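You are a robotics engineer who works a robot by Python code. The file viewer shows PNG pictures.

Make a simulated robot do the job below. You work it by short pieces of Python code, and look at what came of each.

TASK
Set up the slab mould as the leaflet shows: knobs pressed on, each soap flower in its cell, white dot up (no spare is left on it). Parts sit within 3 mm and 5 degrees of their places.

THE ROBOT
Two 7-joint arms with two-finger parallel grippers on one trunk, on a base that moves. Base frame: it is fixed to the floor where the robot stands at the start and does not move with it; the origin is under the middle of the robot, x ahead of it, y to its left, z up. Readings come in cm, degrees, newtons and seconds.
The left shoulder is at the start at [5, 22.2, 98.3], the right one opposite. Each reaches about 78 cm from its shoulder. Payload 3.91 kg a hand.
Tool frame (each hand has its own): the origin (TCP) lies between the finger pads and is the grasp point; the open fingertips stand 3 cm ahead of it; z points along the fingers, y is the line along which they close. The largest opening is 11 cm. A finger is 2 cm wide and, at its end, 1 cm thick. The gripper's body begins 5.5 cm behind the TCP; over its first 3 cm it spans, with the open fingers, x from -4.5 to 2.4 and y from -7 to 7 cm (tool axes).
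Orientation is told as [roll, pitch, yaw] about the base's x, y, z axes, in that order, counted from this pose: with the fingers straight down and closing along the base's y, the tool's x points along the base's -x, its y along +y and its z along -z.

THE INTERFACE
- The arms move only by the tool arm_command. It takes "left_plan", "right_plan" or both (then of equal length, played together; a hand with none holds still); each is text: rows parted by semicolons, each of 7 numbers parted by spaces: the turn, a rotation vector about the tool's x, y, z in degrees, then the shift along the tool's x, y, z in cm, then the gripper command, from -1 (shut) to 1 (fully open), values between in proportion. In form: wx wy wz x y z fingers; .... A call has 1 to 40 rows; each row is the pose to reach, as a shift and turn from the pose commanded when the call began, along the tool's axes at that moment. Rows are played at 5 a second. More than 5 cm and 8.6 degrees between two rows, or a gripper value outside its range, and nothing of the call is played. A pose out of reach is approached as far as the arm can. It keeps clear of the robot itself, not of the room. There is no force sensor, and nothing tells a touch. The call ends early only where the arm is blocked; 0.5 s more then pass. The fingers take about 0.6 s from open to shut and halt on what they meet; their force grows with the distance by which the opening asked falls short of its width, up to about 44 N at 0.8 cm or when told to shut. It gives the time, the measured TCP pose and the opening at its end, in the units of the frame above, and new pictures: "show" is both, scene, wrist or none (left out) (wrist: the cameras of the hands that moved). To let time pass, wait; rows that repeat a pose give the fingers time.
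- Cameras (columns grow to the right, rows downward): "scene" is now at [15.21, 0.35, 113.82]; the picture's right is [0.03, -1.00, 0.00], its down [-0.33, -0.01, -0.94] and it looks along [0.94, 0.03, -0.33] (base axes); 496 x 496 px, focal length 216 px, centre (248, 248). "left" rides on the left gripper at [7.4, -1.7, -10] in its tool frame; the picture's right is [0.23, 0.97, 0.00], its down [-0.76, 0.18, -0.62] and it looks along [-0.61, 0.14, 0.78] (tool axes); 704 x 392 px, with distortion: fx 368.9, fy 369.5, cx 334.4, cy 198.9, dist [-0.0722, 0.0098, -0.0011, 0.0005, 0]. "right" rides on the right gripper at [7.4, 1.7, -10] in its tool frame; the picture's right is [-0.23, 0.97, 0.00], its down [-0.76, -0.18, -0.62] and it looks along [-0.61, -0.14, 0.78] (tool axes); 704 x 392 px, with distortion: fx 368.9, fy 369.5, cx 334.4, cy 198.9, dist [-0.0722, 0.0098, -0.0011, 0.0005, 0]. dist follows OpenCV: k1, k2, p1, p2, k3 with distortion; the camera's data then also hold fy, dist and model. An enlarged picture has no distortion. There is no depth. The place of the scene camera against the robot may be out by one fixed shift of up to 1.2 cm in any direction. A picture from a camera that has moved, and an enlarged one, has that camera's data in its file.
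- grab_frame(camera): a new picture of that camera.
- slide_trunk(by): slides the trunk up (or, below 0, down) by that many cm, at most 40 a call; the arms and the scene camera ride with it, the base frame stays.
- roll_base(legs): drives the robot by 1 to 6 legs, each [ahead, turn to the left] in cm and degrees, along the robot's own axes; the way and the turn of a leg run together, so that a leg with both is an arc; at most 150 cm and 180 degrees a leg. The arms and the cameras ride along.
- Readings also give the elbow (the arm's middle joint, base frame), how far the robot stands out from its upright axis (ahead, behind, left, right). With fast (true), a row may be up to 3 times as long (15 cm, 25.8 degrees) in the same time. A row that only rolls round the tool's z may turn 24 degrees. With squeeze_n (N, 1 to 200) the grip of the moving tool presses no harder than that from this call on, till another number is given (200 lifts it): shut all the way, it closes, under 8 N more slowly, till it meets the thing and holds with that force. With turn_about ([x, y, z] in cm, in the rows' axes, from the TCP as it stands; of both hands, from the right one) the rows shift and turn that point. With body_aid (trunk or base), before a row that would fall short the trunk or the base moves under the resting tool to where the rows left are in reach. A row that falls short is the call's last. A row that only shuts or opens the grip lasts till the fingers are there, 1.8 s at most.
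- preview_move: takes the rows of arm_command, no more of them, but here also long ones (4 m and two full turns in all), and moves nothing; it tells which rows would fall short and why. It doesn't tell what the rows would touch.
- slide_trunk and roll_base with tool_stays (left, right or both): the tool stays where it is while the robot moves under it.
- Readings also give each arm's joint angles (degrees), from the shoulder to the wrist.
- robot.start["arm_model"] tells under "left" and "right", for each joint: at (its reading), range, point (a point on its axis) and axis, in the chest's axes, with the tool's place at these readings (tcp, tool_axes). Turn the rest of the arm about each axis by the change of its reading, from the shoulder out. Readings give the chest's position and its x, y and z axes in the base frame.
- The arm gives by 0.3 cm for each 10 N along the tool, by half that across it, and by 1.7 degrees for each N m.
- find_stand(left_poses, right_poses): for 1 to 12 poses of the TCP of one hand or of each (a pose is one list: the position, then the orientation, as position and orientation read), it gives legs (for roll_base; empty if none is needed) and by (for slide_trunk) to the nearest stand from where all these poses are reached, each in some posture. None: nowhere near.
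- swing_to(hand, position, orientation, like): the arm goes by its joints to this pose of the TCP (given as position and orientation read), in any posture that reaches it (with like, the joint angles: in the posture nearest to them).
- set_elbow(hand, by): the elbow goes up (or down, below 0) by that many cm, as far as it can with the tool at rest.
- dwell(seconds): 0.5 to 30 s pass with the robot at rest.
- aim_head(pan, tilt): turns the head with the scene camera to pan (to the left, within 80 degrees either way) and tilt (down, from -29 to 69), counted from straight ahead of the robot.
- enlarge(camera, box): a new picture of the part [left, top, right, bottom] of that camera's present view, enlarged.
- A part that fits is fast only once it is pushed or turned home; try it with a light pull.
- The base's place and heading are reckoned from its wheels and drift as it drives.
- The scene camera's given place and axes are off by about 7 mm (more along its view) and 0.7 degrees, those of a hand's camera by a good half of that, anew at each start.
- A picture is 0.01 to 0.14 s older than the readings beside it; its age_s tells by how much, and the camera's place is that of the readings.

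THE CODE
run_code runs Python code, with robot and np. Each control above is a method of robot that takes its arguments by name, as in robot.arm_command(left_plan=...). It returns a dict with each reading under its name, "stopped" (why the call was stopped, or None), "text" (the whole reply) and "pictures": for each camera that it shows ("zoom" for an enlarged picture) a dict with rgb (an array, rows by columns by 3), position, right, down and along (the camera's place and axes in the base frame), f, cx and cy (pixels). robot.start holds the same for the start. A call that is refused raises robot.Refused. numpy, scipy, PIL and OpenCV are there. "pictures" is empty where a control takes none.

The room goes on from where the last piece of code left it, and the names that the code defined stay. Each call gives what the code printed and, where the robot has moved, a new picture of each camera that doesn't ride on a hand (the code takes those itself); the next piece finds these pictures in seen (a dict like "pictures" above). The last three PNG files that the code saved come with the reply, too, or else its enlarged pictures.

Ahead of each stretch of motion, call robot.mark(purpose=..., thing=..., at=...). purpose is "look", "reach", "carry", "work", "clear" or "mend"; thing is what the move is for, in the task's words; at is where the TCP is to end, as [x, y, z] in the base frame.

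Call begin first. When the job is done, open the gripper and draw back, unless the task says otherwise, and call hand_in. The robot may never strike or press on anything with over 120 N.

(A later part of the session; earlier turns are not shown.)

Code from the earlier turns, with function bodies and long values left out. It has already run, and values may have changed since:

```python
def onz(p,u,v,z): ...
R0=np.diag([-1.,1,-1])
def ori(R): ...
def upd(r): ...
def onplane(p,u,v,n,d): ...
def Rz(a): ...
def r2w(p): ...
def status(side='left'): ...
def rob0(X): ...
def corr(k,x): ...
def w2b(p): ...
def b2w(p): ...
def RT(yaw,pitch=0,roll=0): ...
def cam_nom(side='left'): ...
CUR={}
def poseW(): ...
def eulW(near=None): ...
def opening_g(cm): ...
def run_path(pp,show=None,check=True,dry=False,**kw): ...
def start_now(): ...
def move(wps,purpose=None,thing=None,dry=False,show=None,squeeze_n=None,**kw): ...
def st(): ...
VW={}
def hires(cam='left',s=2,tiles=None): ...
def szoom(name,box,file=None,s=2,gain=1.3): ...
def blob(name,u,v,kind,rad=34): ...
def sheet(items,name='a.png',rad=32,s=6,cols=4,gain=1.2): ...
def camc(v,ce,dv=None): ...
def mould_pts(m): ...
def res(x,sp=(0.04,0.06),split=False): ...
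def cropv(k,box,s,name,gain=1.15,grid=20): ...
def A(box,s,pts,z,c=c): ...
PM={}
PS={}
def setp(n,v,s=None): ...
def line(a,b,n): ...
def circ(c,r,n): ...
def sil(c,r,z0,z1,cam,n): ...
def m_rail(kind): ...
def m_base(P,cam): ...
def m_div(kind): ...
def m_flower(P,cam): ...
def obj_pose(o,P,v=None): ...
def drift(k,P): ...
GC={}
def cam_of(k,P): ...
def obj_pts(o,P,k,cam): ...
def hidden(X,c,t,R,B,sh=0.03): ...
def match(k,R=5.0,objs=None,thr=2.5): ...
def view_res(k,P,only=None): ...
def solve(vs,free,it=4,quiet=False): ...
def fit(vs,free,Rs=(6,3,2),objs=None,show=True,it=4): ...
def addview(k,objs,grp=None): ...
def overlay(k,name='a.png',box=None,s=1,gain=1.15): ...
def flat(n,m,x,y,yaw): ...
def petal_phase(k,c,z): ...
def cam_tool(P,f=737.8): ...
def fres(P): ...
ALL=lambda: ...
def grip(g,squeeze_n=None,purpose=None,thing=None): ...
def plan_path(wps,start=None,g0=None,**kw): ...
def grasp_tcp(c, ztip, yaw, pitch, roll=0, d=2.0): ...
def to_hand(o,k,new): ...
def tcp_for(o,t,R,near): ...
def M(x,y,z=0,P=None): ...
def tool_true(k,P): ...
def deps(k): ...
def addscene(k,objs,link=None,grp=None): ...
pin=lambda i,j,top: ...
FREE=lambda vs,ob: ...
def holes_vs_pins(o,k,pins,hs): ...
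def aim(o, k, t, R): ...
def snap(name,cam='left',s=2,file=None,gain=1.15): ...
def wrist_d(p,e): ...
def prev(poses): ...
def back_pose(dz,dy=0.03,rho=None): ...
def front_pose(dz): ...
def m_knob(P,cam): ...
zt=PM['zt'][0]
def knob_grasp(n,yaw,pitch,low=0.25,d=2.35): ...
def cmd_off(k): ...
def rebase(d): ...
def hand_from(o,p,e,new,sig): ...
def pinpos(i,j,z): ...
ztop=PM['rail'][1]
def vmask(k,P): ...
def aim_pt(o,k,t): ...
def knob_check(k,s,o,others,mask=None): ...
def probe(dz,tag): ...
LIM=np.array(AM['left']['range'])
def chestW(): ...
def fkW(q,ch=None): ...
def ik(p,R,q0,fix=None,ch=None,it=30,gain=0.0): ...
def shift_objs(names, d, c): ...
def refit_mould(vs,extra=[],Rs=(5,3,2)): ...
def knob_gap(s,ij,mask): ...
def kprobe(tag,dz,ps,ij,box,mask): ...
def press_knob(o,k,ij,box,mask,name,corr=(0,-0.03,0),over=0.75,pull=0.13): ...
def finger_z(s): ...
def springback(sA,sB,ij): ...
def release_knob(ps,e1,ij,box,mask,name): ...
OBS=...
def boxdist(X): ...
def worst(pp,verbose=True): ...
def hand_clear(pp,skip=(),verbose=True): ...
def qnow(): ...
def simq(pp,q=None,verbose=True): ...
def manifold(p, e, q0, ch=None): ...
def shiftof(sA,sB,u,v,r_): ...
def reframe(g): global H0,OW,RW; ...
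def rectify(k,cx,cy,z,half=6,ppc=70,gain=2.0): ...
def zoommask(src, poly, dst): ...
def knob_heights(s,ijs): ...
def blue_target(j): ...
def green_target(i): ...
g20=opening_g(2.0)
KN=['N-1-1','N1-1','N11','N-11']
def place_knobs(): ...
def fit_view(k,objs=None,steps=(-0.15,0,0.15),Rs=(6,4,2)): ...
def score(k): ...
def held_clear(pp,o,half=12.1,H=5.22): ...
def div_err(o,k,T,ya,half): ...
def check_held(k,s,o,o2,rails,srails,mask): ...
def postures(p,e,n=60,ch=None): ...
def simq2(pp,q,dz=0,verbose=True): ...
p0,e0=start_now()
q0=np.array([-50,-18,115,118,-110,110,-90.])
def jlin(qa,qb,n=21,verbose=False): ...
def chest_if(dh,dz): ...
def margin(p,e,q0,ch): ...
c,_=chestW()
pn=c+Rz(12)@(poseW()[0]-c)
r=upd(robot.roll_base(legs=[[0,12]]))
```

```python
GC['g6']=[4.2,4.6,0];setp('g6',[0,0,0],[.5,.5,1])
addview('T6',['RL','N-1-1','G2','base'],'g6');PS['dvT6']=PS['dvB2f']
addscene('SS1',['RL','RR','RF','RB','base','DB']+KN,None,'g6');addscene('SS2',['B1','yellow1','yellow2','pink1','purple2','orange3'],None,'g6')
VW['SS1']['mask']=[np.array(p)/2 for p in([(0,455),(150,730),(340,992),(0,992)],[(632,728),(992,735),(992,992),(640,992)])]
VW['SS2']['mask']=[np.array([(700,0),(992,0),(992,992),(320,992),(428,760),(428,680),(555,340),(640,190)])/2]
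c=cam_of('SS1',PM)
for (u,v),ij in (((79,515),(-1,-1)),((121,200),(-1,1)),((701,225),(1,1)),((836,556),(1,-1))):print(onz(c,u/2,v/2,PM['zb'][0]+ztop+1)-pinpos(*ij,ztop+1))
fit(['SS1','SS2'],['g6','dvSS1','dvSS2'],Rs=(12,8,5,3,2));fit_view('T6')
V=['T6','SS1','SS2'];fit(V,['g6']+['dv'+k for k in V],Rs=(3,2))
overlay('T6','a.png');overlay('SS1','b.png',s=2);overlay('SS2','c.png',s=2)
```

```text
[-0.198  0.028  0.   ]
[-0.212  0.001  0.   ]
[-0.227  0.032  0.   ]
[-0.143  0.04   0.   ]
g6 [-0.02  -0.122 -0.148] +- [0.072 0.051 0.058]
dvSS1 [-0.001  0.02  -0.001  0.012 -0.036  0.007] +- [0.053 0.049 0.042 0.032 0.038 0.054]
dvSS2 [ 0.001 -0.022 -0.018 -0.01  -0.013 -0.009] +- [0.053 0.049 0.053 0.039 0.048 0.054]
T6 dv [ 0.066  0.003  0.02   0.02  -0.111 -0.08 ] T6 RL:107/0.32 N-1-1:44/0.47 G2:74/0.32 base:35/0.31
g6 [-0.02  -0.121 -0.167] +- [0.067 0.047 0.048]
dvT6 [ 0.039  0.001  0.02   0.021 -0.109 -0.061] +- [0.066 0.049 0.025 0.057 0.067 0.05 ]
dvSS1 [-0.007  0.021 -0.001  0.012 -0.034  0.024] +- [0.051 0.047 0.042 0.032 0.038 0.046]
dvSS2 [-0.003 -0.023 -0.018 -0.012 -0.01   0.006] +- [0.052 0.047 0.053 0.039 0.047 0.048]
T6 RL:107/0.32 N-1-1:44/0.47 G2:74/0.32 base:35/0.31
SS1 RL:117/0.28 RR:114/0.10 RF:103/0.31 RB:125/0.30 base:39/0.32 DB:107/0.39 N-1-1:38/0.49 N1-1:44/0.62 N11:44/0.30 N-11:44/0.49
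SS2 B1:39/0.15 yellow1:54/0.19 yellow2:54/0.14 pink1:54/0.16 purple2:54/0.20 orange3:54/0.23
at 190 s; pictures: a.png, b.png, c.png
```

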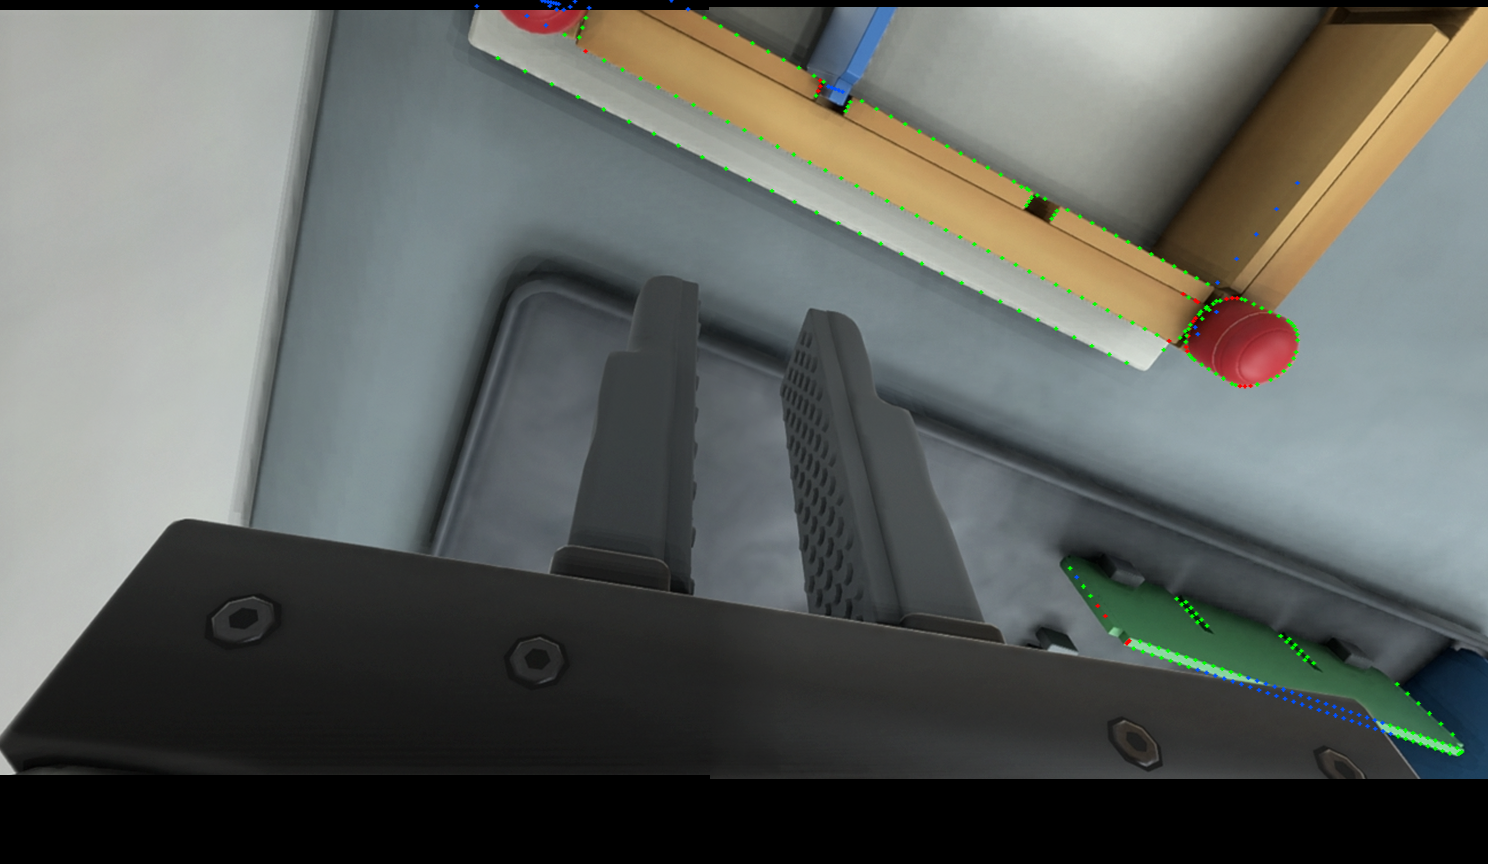

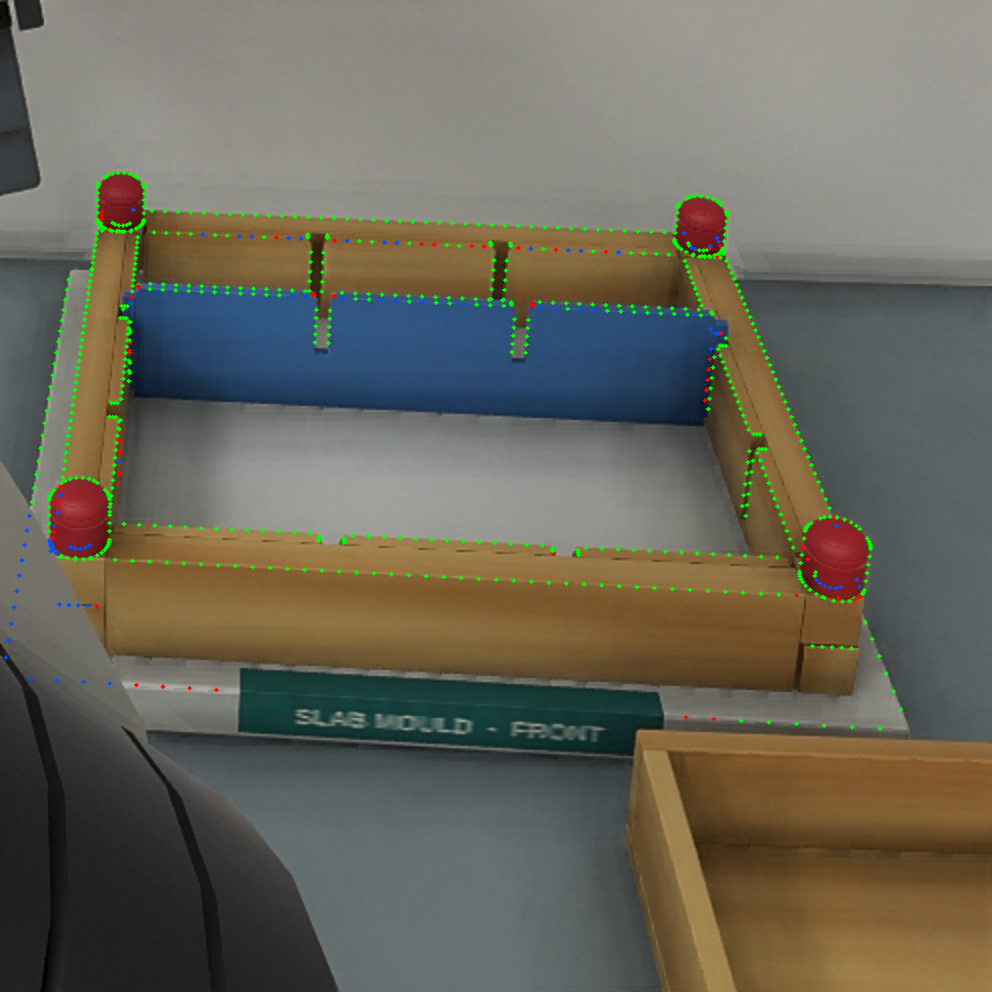

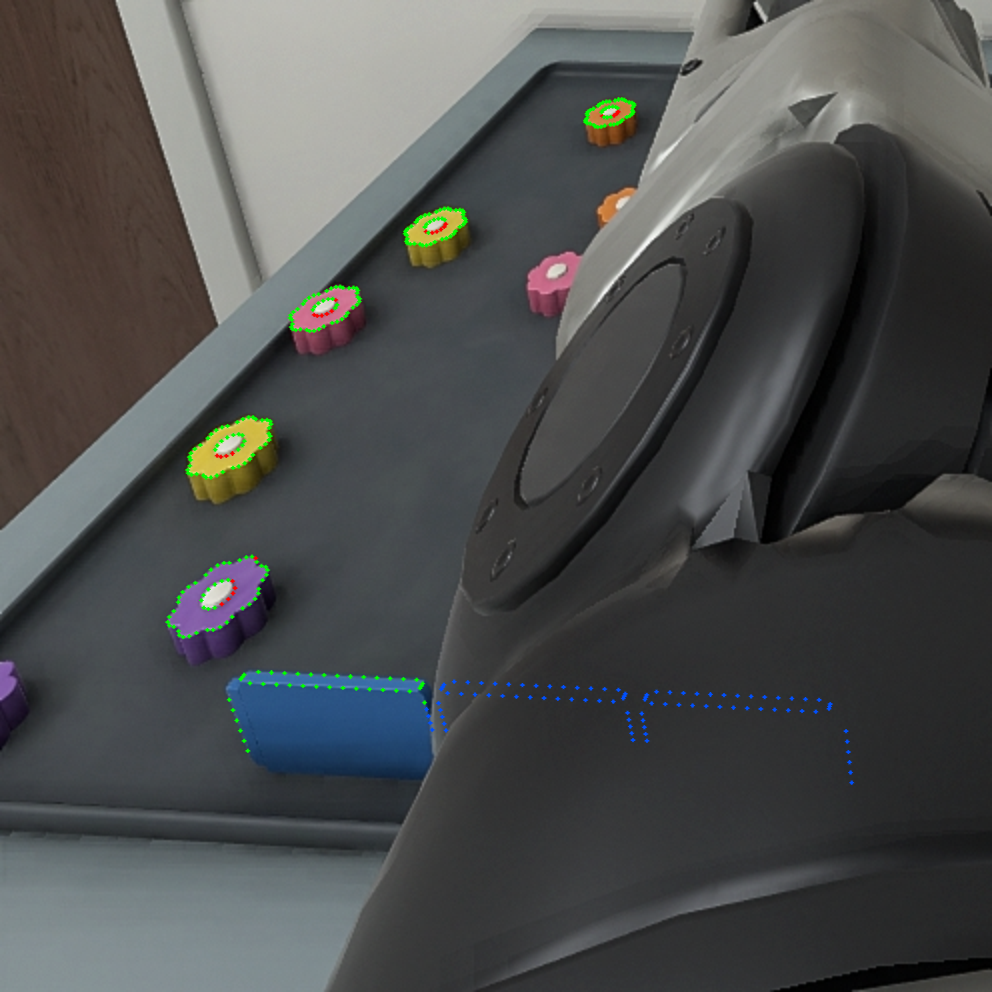

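```python
tp,tR=tool_true('T6',PM);reframe('g6')
def set_cmd_from(k):
    tp,tR=tool_true(k,PM);e_=ori(tR)[::-1].copy();e0=eulW()[1];e_[0]+=360*np.round((e0[0]-e_[0])/360);CUR['cmd']=(tp.copy(),RT(*e_));CUR['cmde']=e_;print('cmd set',tp,e_,'read',eulW())
set_cmd_from('T6')
OBS.pop('B2',None);OBS['B1']=([-27.1,42.4,86],[-2.9,42.95,91.85])
eB=(180+PM['B1'][2],10,0);pgB=grasp_tcp(PM['B1'][:2],zt+5.22-2.9,eB[0],10,d=1.4)
W_=[([-12.5,50,98.3],eB,g20),(pgB+[0,0,4.8],eB,g20)];pp=plan_path(W_,start=start_now())
o=simq(pp+[(pgB+[0,0,h_],eB,0) for h_ in(2.5,0,3,6.8)]);worst(pp);hand_clear(pp)
print(move(W_+[(pgB,eB,g20),(pgB+[0,0,7],eB,g20),([-5,55,100.5],eB,g20),([17,77,101],eB,g20)],dry=True))
```

```text
H0 [ 26.264 -32.279 -79.378] check [-0.  0.  0.]
cmd set [  1.422  84.895 101.02 ] [189.984   9.933   0.37 ] read (array([  1.457,  84.801, 101.02 ]), array([189.978,   9.8  ,   0.4  ]))
[  0.6  82.9 100.9] [ -48.   71.   76.   45. -109.   95.  -67.] elb [ -7.3  54.2 116.2] 0.0
[ -0.8  79.4 100.6] [ -51.   61.   82.   61. -111.   99.  -62.] elb [-10.9  51.6 113.5] 0.0
[ -2.2  75.7 100.3] [ -52.   52.   85.   74. -111.  102.  -60.] elb [-13.6  48.7 111.5] 0.01
[ -3.7  72.1 100. ] [ -53.   45.   87.   84. -110.  105.  -59.] elb [-15.8  45.8 110. ] 0.0
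[-5.1 68.5 99.7] [ -54.   37.   89.   94. -109.  107.  -58.] elb [-17.6  42.7 108.7] 0.0
[-6.6 64.9 99.5] [ -55.   30.   91.  101. -108.  108.  -59.] elb [-19.   39.3 107.7] 0.0
[-8.  61.2 99.2] [ -56.   23.   92.  109. -107.  109.  -60.] elb [-20.1  35.8 107. ] 0.0
[-9.5 57.6 98.9] [ -57.   16.   94.  115. -106.  110.  -63.] elb [-20.8  32.1 106.5] 0.0
[-10.9  54.   98.6] [ -57.    8.   96.  120. -105.  111.  -66.] elb [-21.1  28.1 106.3] 0.0
[-12.3  50.3  98.2] [ -58.    0.   98.  124. -104.  110.  -71.] elb [-20.8  24.  106.3] 0.0
[-13.7  46.8  97.6] [ -58.   -8.   99.  128. -104.  110.  -76.] elb [-20.   19.8 106.4] 0.0
[-14.7  44.1  97. ] [ -58.  -14.  100.  129. -104.  109.  -81.] elb [-19.   16.7 106.6] 0.0
[-15.2  42.7  96.6] [ -58.  -17.  101.  130. -104.  108.  -83.] elb [-18.3  15.1 106.8] 0.0
[-15.2  42.7  94.3] [ -56.  -19.   98.  129. -108.  106.  -86.] elb [-17.5  14.8 105.9] 0.0
[-15.2  42.7  91.8] [ -54.  -20.   95.  127. -112.  103.  -88.] elb [-16.6  14.4 105. ] 0.0
[-15.2  42.7  94.8] [ -56.  -18.   98.  129. -107.  106.  -85.] elb [-17.6  14.8 106. ] 0.0
[-15.2  42.7  98.6] [ -59.  -16.  103.  131. -100.  110.  -81.] elb [-19.   15.6 107.4] 0.0
worst elbow clearance (7.0, 'B1', 5, array([-15.9,  40.1, 104.1]))
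hand body clearance (7.5, 'wall', 0)
(26, 'every row is in reach')
at 190 s; pictures: scene
```

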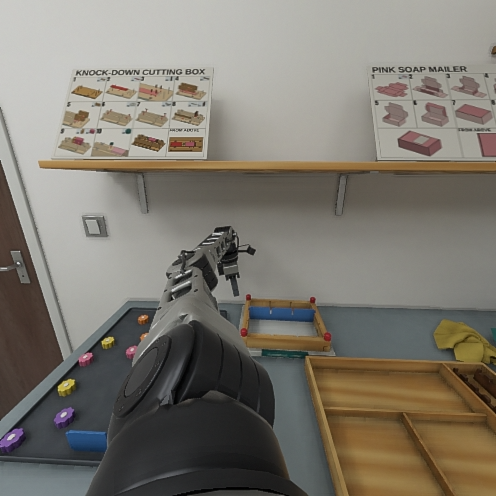

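```python
g13=opening_g(1.3);W_=[([-12.5,50,98.3],eB,g13),(pgB+[0,0,4.3],eB,g13)]
r=move(W_,'reach','second blue divider');print(r['stopped']);st()
snap('B1a');addview('B1a',['B1','G1','purple2','yellow1']);PS['dvB1a']=PS['dvB2f'];fit_view('B1a');print(cmd_off('B1a'));overlay('B1a','a.png')
```

```text
None
t 193.0 TCP [-15.231  42.583  96.19 ] ypr [179.878   9.8    -0.1  ] open 1.34 q [-59.3, -18.4, 98.4, 130.2, -104.0, 105.6, -83.4] elb [-18.519  14.691 107.36 ] chest [  4.202   4.499 121.92 ] base [31.26, -35.61, -67.1]
B1a dv [-0.11  -0.031  0.136  0.022 -0.015  0.016] B1a B1:34/0.33 G1:69/0.28
[-0.065 -0.118 -0.026]
B1a B1:34/0.33 G1:69/0.28
at 193 s; pictures: scene, a.png
```

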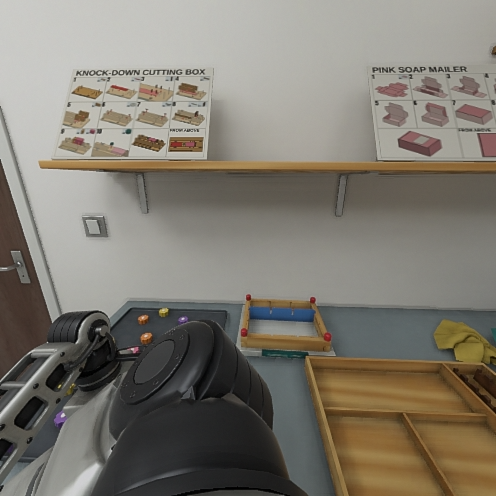

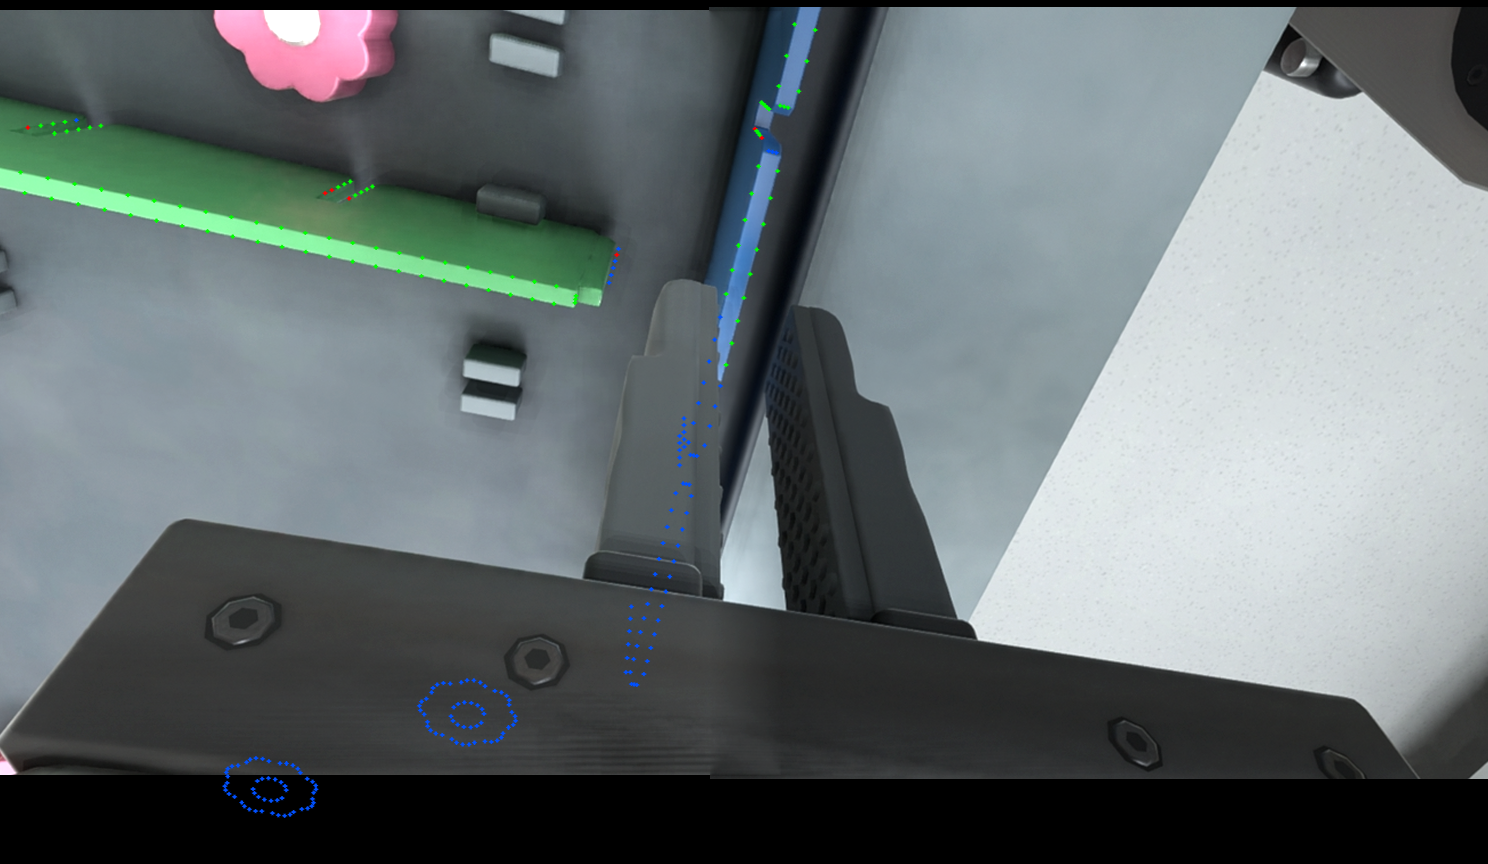

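```python
r=move([(pgB+[0.05,0.11,0],eB,g13)],'reach','second blue divider');st()
snap('B1b');addview('B1b',['B1','G1','pink3']);PS['dvB1b']=PS['dvB2f'];fit_view('B1b');print(cmd_off('B1b'));overlay('B1b','a.png')
t,R=obj_pose('B1',PM);tp,tR=tool_true('B1b',PM);print('divider in tool',(tR@R0).T@(t+[0,0,4]-tp))
```

```text
t 193.9 TCP [-15.11   42.794  91.84 ] ypr [179.978   9.9     0.   ] open 1.34 q [-56.4, -19.8, 92.3, 127.0, -111.3, 100.6, -86.9] elb [-17.08   14.279 105.9  ] chest [  4.204   4.508 121.86 ] base [31.26, -35.61, -67.1]
B1b dv [-0.114 -0.115  0.04   0.024 -0.029  0.007] B1b B1:35/0.60 G1:48/0.40 pink3:29/0.49
[-0.069 -0.16  -0.135]
B1b B1:35/0.60 G1:48/0.40 pink3:29/0.49
divider in tool [-0.063 -0.049 -1.168]
at 194 s; pictures: scene, a.png
```

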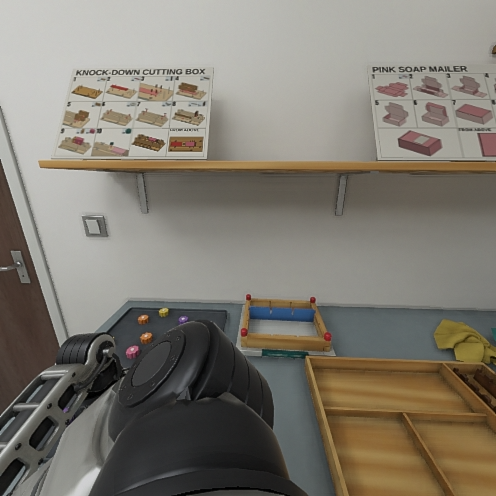

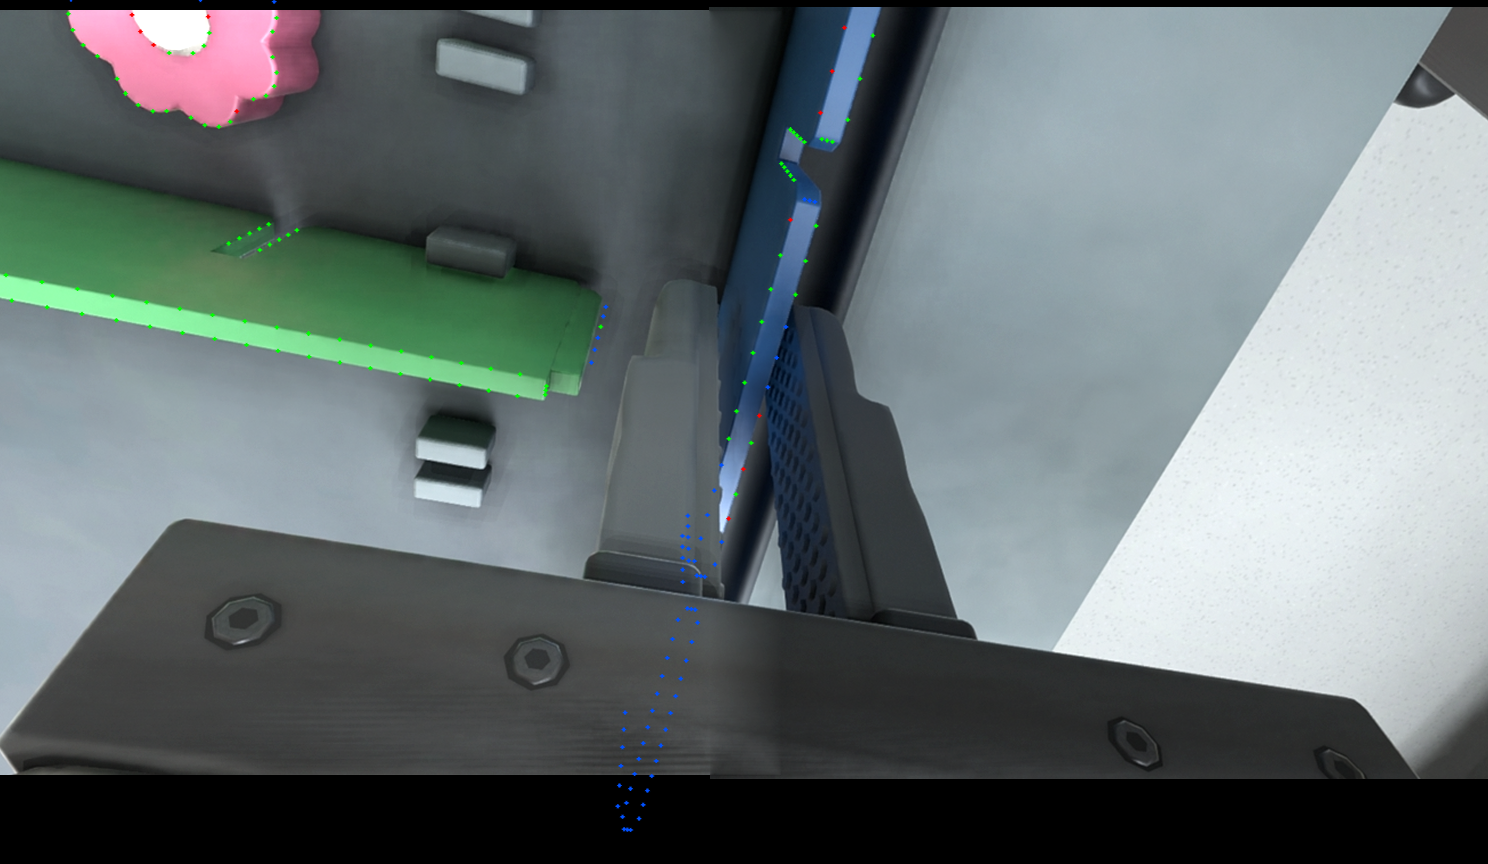

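```python
r=grip(-1,squeeze_n=200);st();to_hand('B1','B1b','hB1');PM['hB1'][5]=np.round(PM['hB1'][5]/180)*180;PS['hB1'][0][5]=PM['hB1'][5]
T,ya,L=blue_target(-1);Rb=Rz(ya+180-PM['hB1'][5]);pt,et=tcp_for('hB1',T+[0,0,ztop+0.4],Rb,178);print(pt,et,wrist_d(pt,et))
p0,e0=start_now()
W_=[(p0+[0,0,7.3],e0,-1),([-2,56.5,100.8],e0,-1),(np.r_[pt[:2]+[-0.6,-0.6],101.2],et,-1),(pt,et,-1)]
pp=plan_path(W_,start=start_now(),blend=1.8);o=simq(pp);worst(pp);hand_clear(pp,skip=('B1',));d=move(W_,dry=True,blend=1.8);print(d);print(held_clear(pp,'hB1').T)
```

```text
t 194.5 TCP [-15.09   42.791  91.83 ] ypr [179.878   9.9    -0.1  ] open 0.3 q [-56.4, -19.8, 92.3, 127.0, -111.3, 100.5, -86.9] elb [-17.08   14.279 105.9  ] chest [  4.206   4.518 121.86 ] base [31.26, -35.61, -67.1]
hB1 [  0.621   0.     -5.109  -0.05    9.849 179.983]
[17.996 77.272 97.815] [178.212   9.849  -0.051] 51.40440727569256
[-15.2  42.8  94.2] [ -58.  -19.   95.  129. -107.  103.  -85.] elb [-18.1  14.6 106.9] 0.0
[-15.1  42.9  98.2] [ -62.  -17.  101.  131. -100.  107.  -81.] elb [-19.4  15.3 108.4] 0.0
[-12.5  45.6  99.5] [-62.  -9. 100. 132. -98. 109. -72.] elb [-20.8  19.  108.2] 0.0
[-9.7 48.5 99.8] [-61.  -1.  97. 132. -99. 109. -64.] elb [-21.6  23.2 107.7] 0.0
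[ -6.8  51.5 100.2] [ -60.    8.   94.  130. -100.  109.  -57.] elb [-21.7  27.7 107.4] 0.0
[ -3.9  54.5 100.6] [ -59.   16.   91.  127. -101.  109.  -51.] elb [-21.3  32.2 107.5] 0.0
[ -1.1  57.4 100.8] [ -58.   25.   88.  123. -102.  109.  -46.] elb [-20.3  36.4 107.7] 0.0
[  1.8  60.4 100.9] [ -56.   32.   85.  118. -103.  107.  -43.] elb [-18.8  40.3 108.2] 0.0
[  4.6  63.4 100.9] [ -54.   40.   81.  111. -104.  106.  -41.] elb [-16.9  43.8 109. ] 0.0
[  7.5  66.4 101. ] [ -52.   47.   77.  104. -104.  104.  -41.] elb [-14.7  46.9 110. ] 0.0
[ 10.4  69.4 101.1] [ -50.   55.   73.   96. -104.  101.  -41.] elb [-12.3  49.7 111.4] 0.0
[ 13.2  72.4 101.1] [ -47.   63.   67.   86. -103.   97.  -42.] elb [ -9.5  52.2 113.2] 0.0
[ 16.1  75.3 101.2] [ -45.   71.   60.   75. -100.   93.  -45.] elb [ -6.4  54.4 115.6] 0.01
[17.7 77.  99.4] [-43.  77.  51.  67. -95.  86. -47.] elb [ -4.5  55.4 117.1] 0.01
[18.  77.3 97.8] [-43.  78.  47.  66. -92.  82. -48.] elb [ -4.1  55.5 117.4] 0.0
worst elbow clearance (7.4, 'B1', 8, array([-13.6,  43.8, 104.7]))
hand body clearance (7.8, 'G1', 0)
(15, 'every row is in reach')
[[89.  93.  94.3 94.7 95.  95.4 95.6 95.7 95.8 95.8 95.9 96.  96.  94.3 92.7]
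 [28.  27.8 24.6 21.2 18.1 15.1 12.2  9.2  6.3  3.5  1.6  1.9  4.4  5.8  6.1]
 [42.8 42.9 45.6 48.6 51.5 54.5 57.5 60.5 63.6 66.6 69.6 72.7 75.7 77.4 77.6]]
at 195 s; pictures: scene
```

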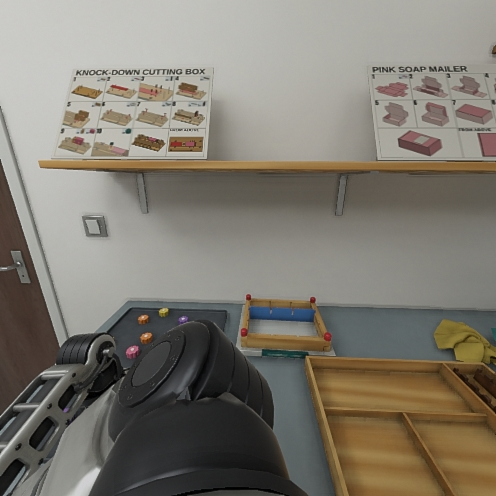

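```python
W_=[(p0+[0,0,7.3],e0,-1),([-2,56.5,101.3],e0,-1),(np.r_[pt[:2]+[-0.6,-0.6],101.8],et,-1),(pt,et,-1)]
r=move(W_,'carry','second blue divider',blend=1.8);print(r['stopped']);st()
snap('B1c',file='a.png');szoom('ST1',[237,275,345,383],'b.png')
```

```text
None
t 197.9 TCP [17.906 77.137 97.84 ] ypr [178.578   9.8    -0.1  ] open 0.3 q [-45.1, 78.4, 47.6, 65.4, -91.1, 81.6, -47.2] elb [ -3.962  55.579 117.72 ] chest [  4.208   4.528 121.89 ] base [31.26, -35.61, -67.1]
at 198 s; pictures: scene, a.png, b.png
```

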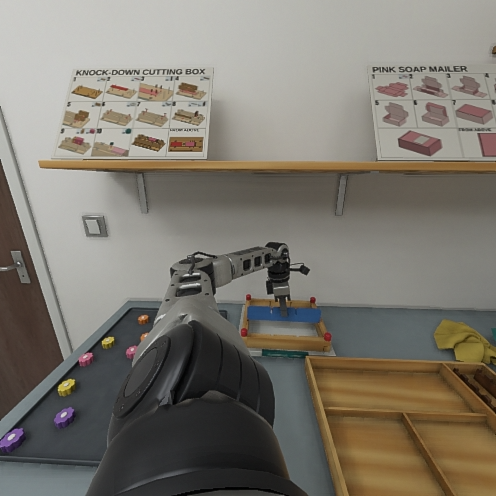

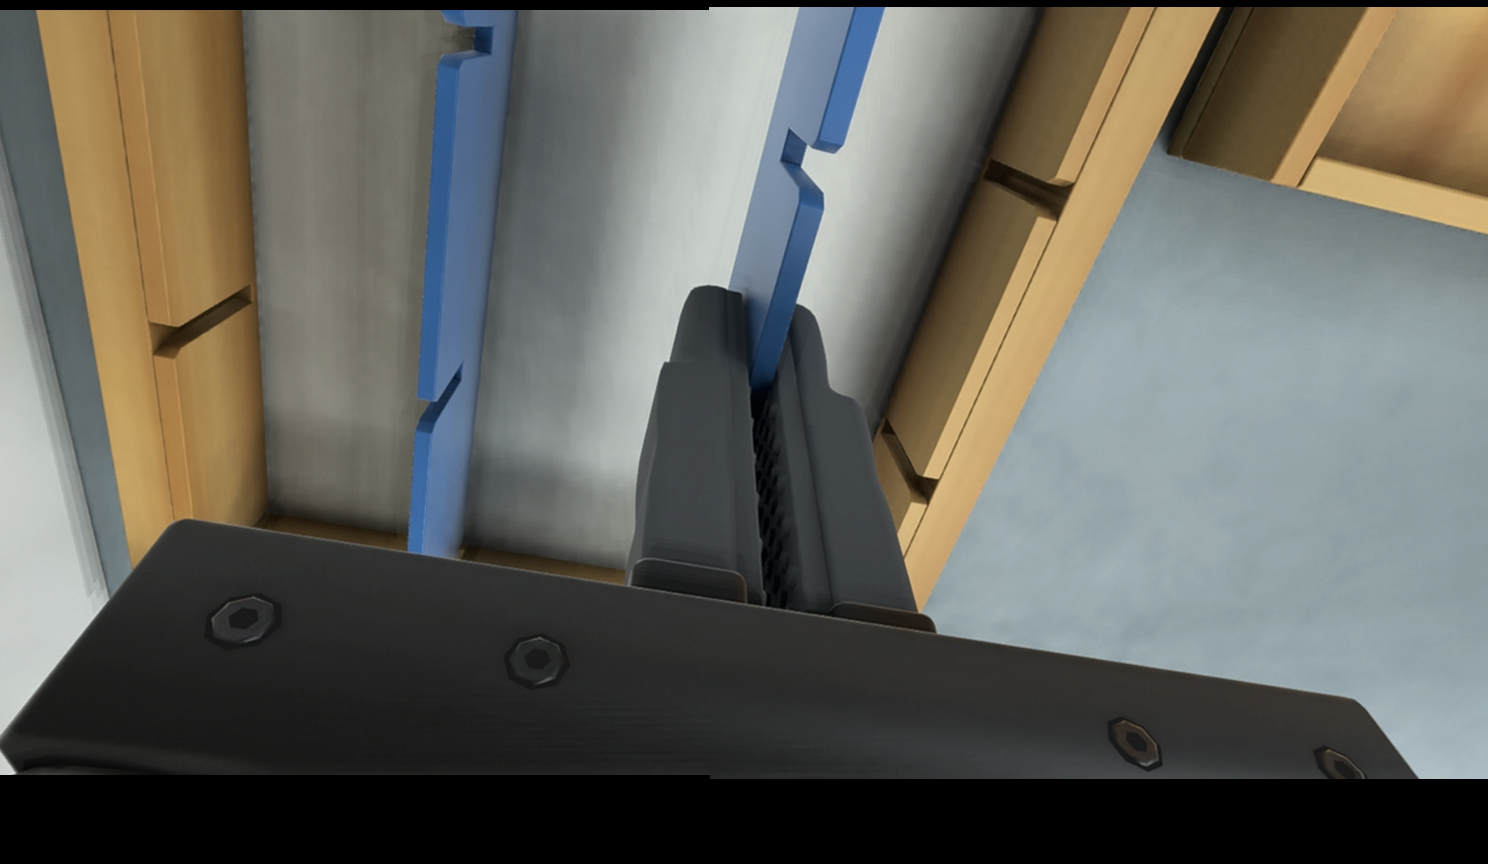

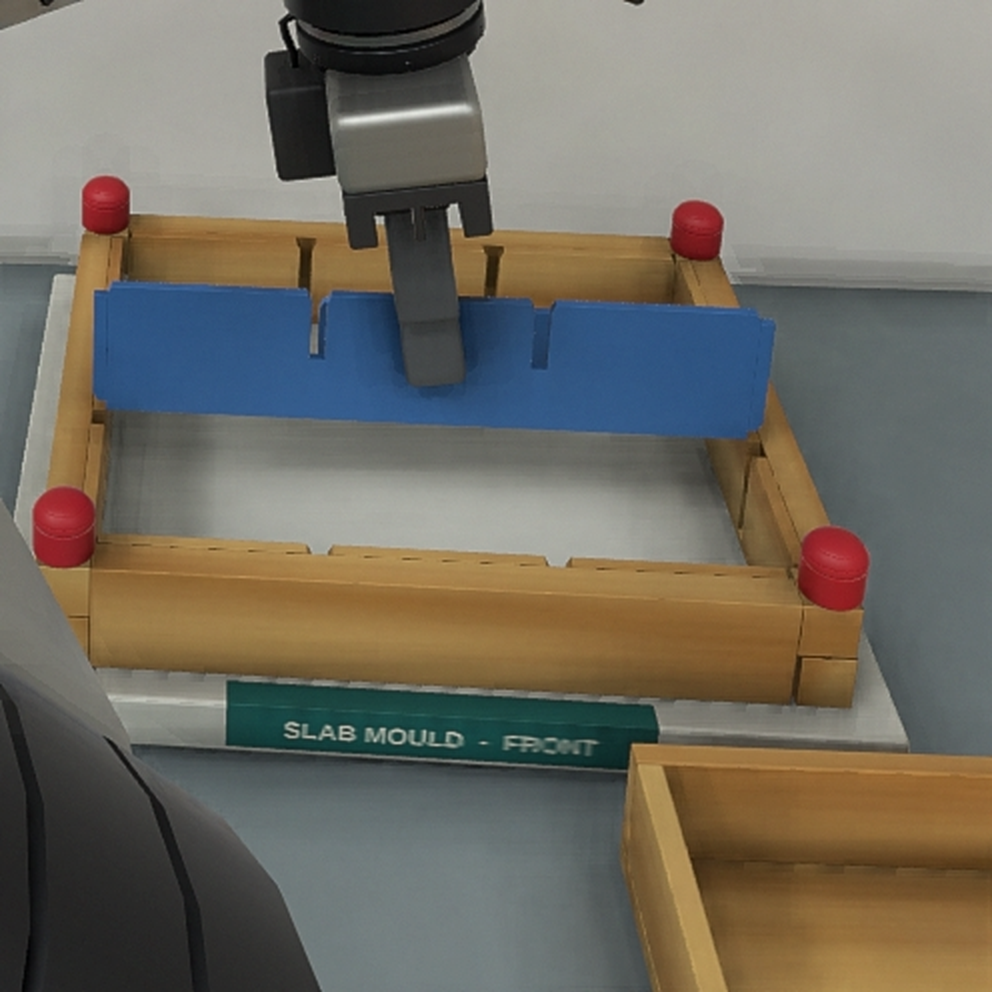

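```python
mST=[np.array(p)/2 for p in([(0,490),(135,750),(325,992),(0,992)],[(628,742),(992,755),(992,992),(640,992)],[(262,0),(490,0),(495,238),(460,240),(468,390),(406,390),(385,250),(345,250),(335,185),(275,185)])]
addview('B1c',['hB1','RB','RF','DB']);PS['dvB1c']=PS['dvB2f'];fit_view('B1c',objs=['RB','RF'])
addscene('ST1',['hB1','RL','RR','RF','base']+KN,'B1c');VW['ST1']['mask']=mST
fit(['ST1'],['dvST1'],Rs=(5,3,2),objs=['RL','RR','RF','base']+KN,show=False)
fit(['B1c','ST1'],['dvB1c','dvST1','hB1','DB'],Rs=(6,4,3,2));print(cmd_off('B1c'))
div_err('hB1','B1c',T,ya,12);overlay('B1c','a.png');overlay('ST1','b.png',s=2)
```

```text
B1c dv [-0.029 -0.023  0.166  0.06   0.049  0.13 ] B1c RB:62/0.30 RF:82/0.39
dvB1c [-0.031 -0.024  0.164  0.064  0.046  0.128] +- [0.01  0.016 0.009 0.076 0.064 0.034]
dvST1 [-0.008  0.018 -0.021  0.029 -0.024  0.029] +- [0.043 0.034 0.042 0.033 0.034 0.028]
hB1 [  0.658  -0.008  -5.15    0.106   9.834 179.948] +- [0.015 0.032 0.024 0.328 0.155 0.139]
DB [ 18.508  83.683 177.904] +- [0.011 0.011 0.099]
[-0.019  0.03   0.12 ]
ends (along, across, height) [-0.065 -0.042  4.525] [-0.066  0.118  4.455] lean -0.15
B1c hB1:26/0.29 RB:62/0.29 RF:82/0.43 DB:71/0.29
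ST1 hB1:112/0.27 RL:91/0.27 RR:81/0.11 RF:104/0.37 base:59/0.49 N-1-1:38/0.44 N1-1:44/0.55 N11:44/0.40 N-11:44/0.40
at 198 s; pictures: a.png, b.png
```

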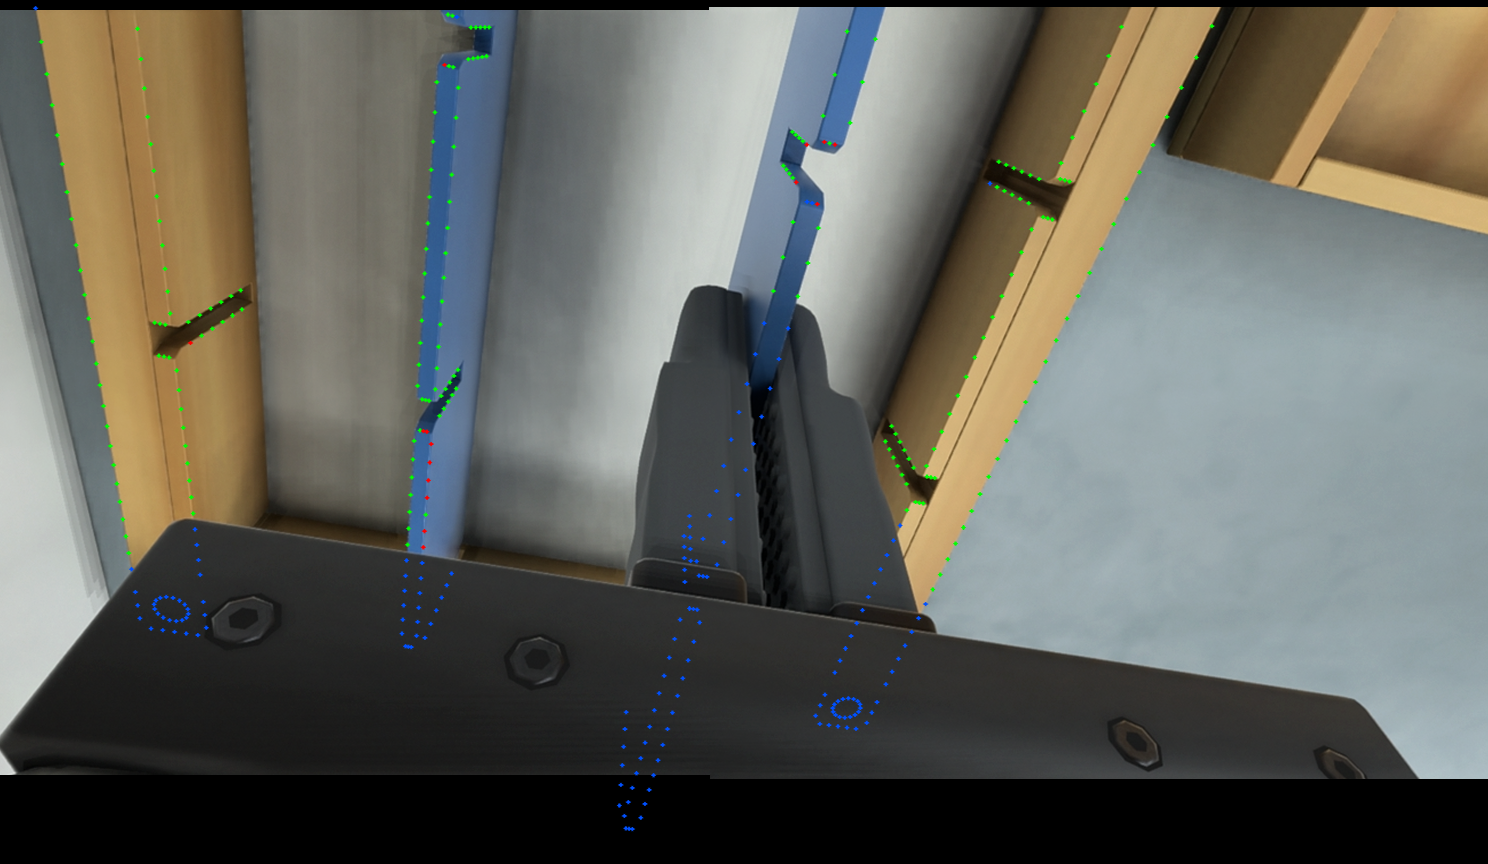

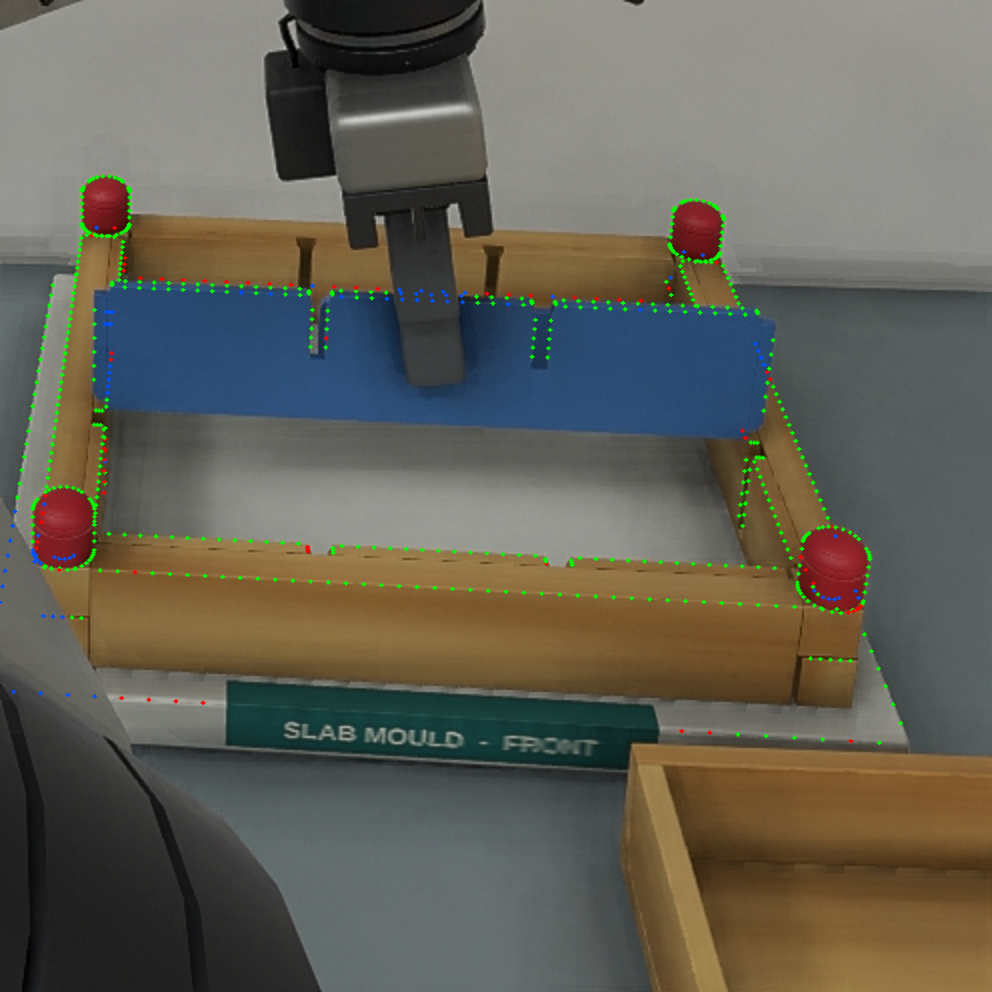

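```python
ps,es=aim('hB1','B1c',T+[0.02,0,0],Rb);p0,e0=start_now();es=e0+(es-e0)*[0.85,0.7,0.5];print(ps,es,p0,e0)
robot.mark(purpose='carry',thing='second blue divider',at=[round(float(a),2) for a in w2b(ps)])
r=run_path([(ps+[0,0,h_],es,-1) for h_ in(4.35,4.1,3.8,3.5,3.15,2.7,2.0,1.25,0.65,0.25,0.0,-0.15)]);st()
snap('B1d');szoom('ST2',[237,275,345,383])
check_held('B1d','ST2','hB1','hB1d',['RB','RF','DB'],['RL','RR','RF','base']+KN,mST[:2]+[mST[2]+[0,45]]);div_err('hB1d','B1d',T,ya,12)
overlay('B1d','a.png');overlay('ST2','b.png',s=2)
```

```text
[18.066 77.247 93.324] [177.908   9.968   0.024] [17.996 77.272 97.815] [178.212   9.849  -0.051]
t 200.4 TCP [18.047 77.182 93.44 ] ypr [177.978   9.7    -0.2  ] open 0.3 q [-44.2, 80.2, 35.3, 62.8, -84.7, 72.0, -49.4] elb [ -3.494  55.745 117.76 ] chest [  4.03    4.449 121.84 ] base [31.25, -35.61, -67.1]
B1d dv [-0.047 -0.005  0.057 -0.068  0.051  0.142] B1d RB:29/0.14 RF:78/0.58 DB:53/0.35
slip [-0.004 -0.011  0.03   0.04   0.096  0.019] cmd off [-0.001 -0.002  0.246]
ends (along, across, height) [0.035 0.018 0.034] [ 0.033 -0.024 -0.023] lean -0.23
B1d hB1d:25/0.22 RB:29/0.16 RF:78/0.58 DB:52/0.36
ST2 hB1d:95/0.41 RL:119/0.28 RR:111/0.16 RF:102/0.36 base:43/0.27 N-1-1:33/0.51 N1-1:44/0.64 N11:44/0.43 N-11:44/0.41
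at 200 s; pictures: scene, a.png, b.png
```

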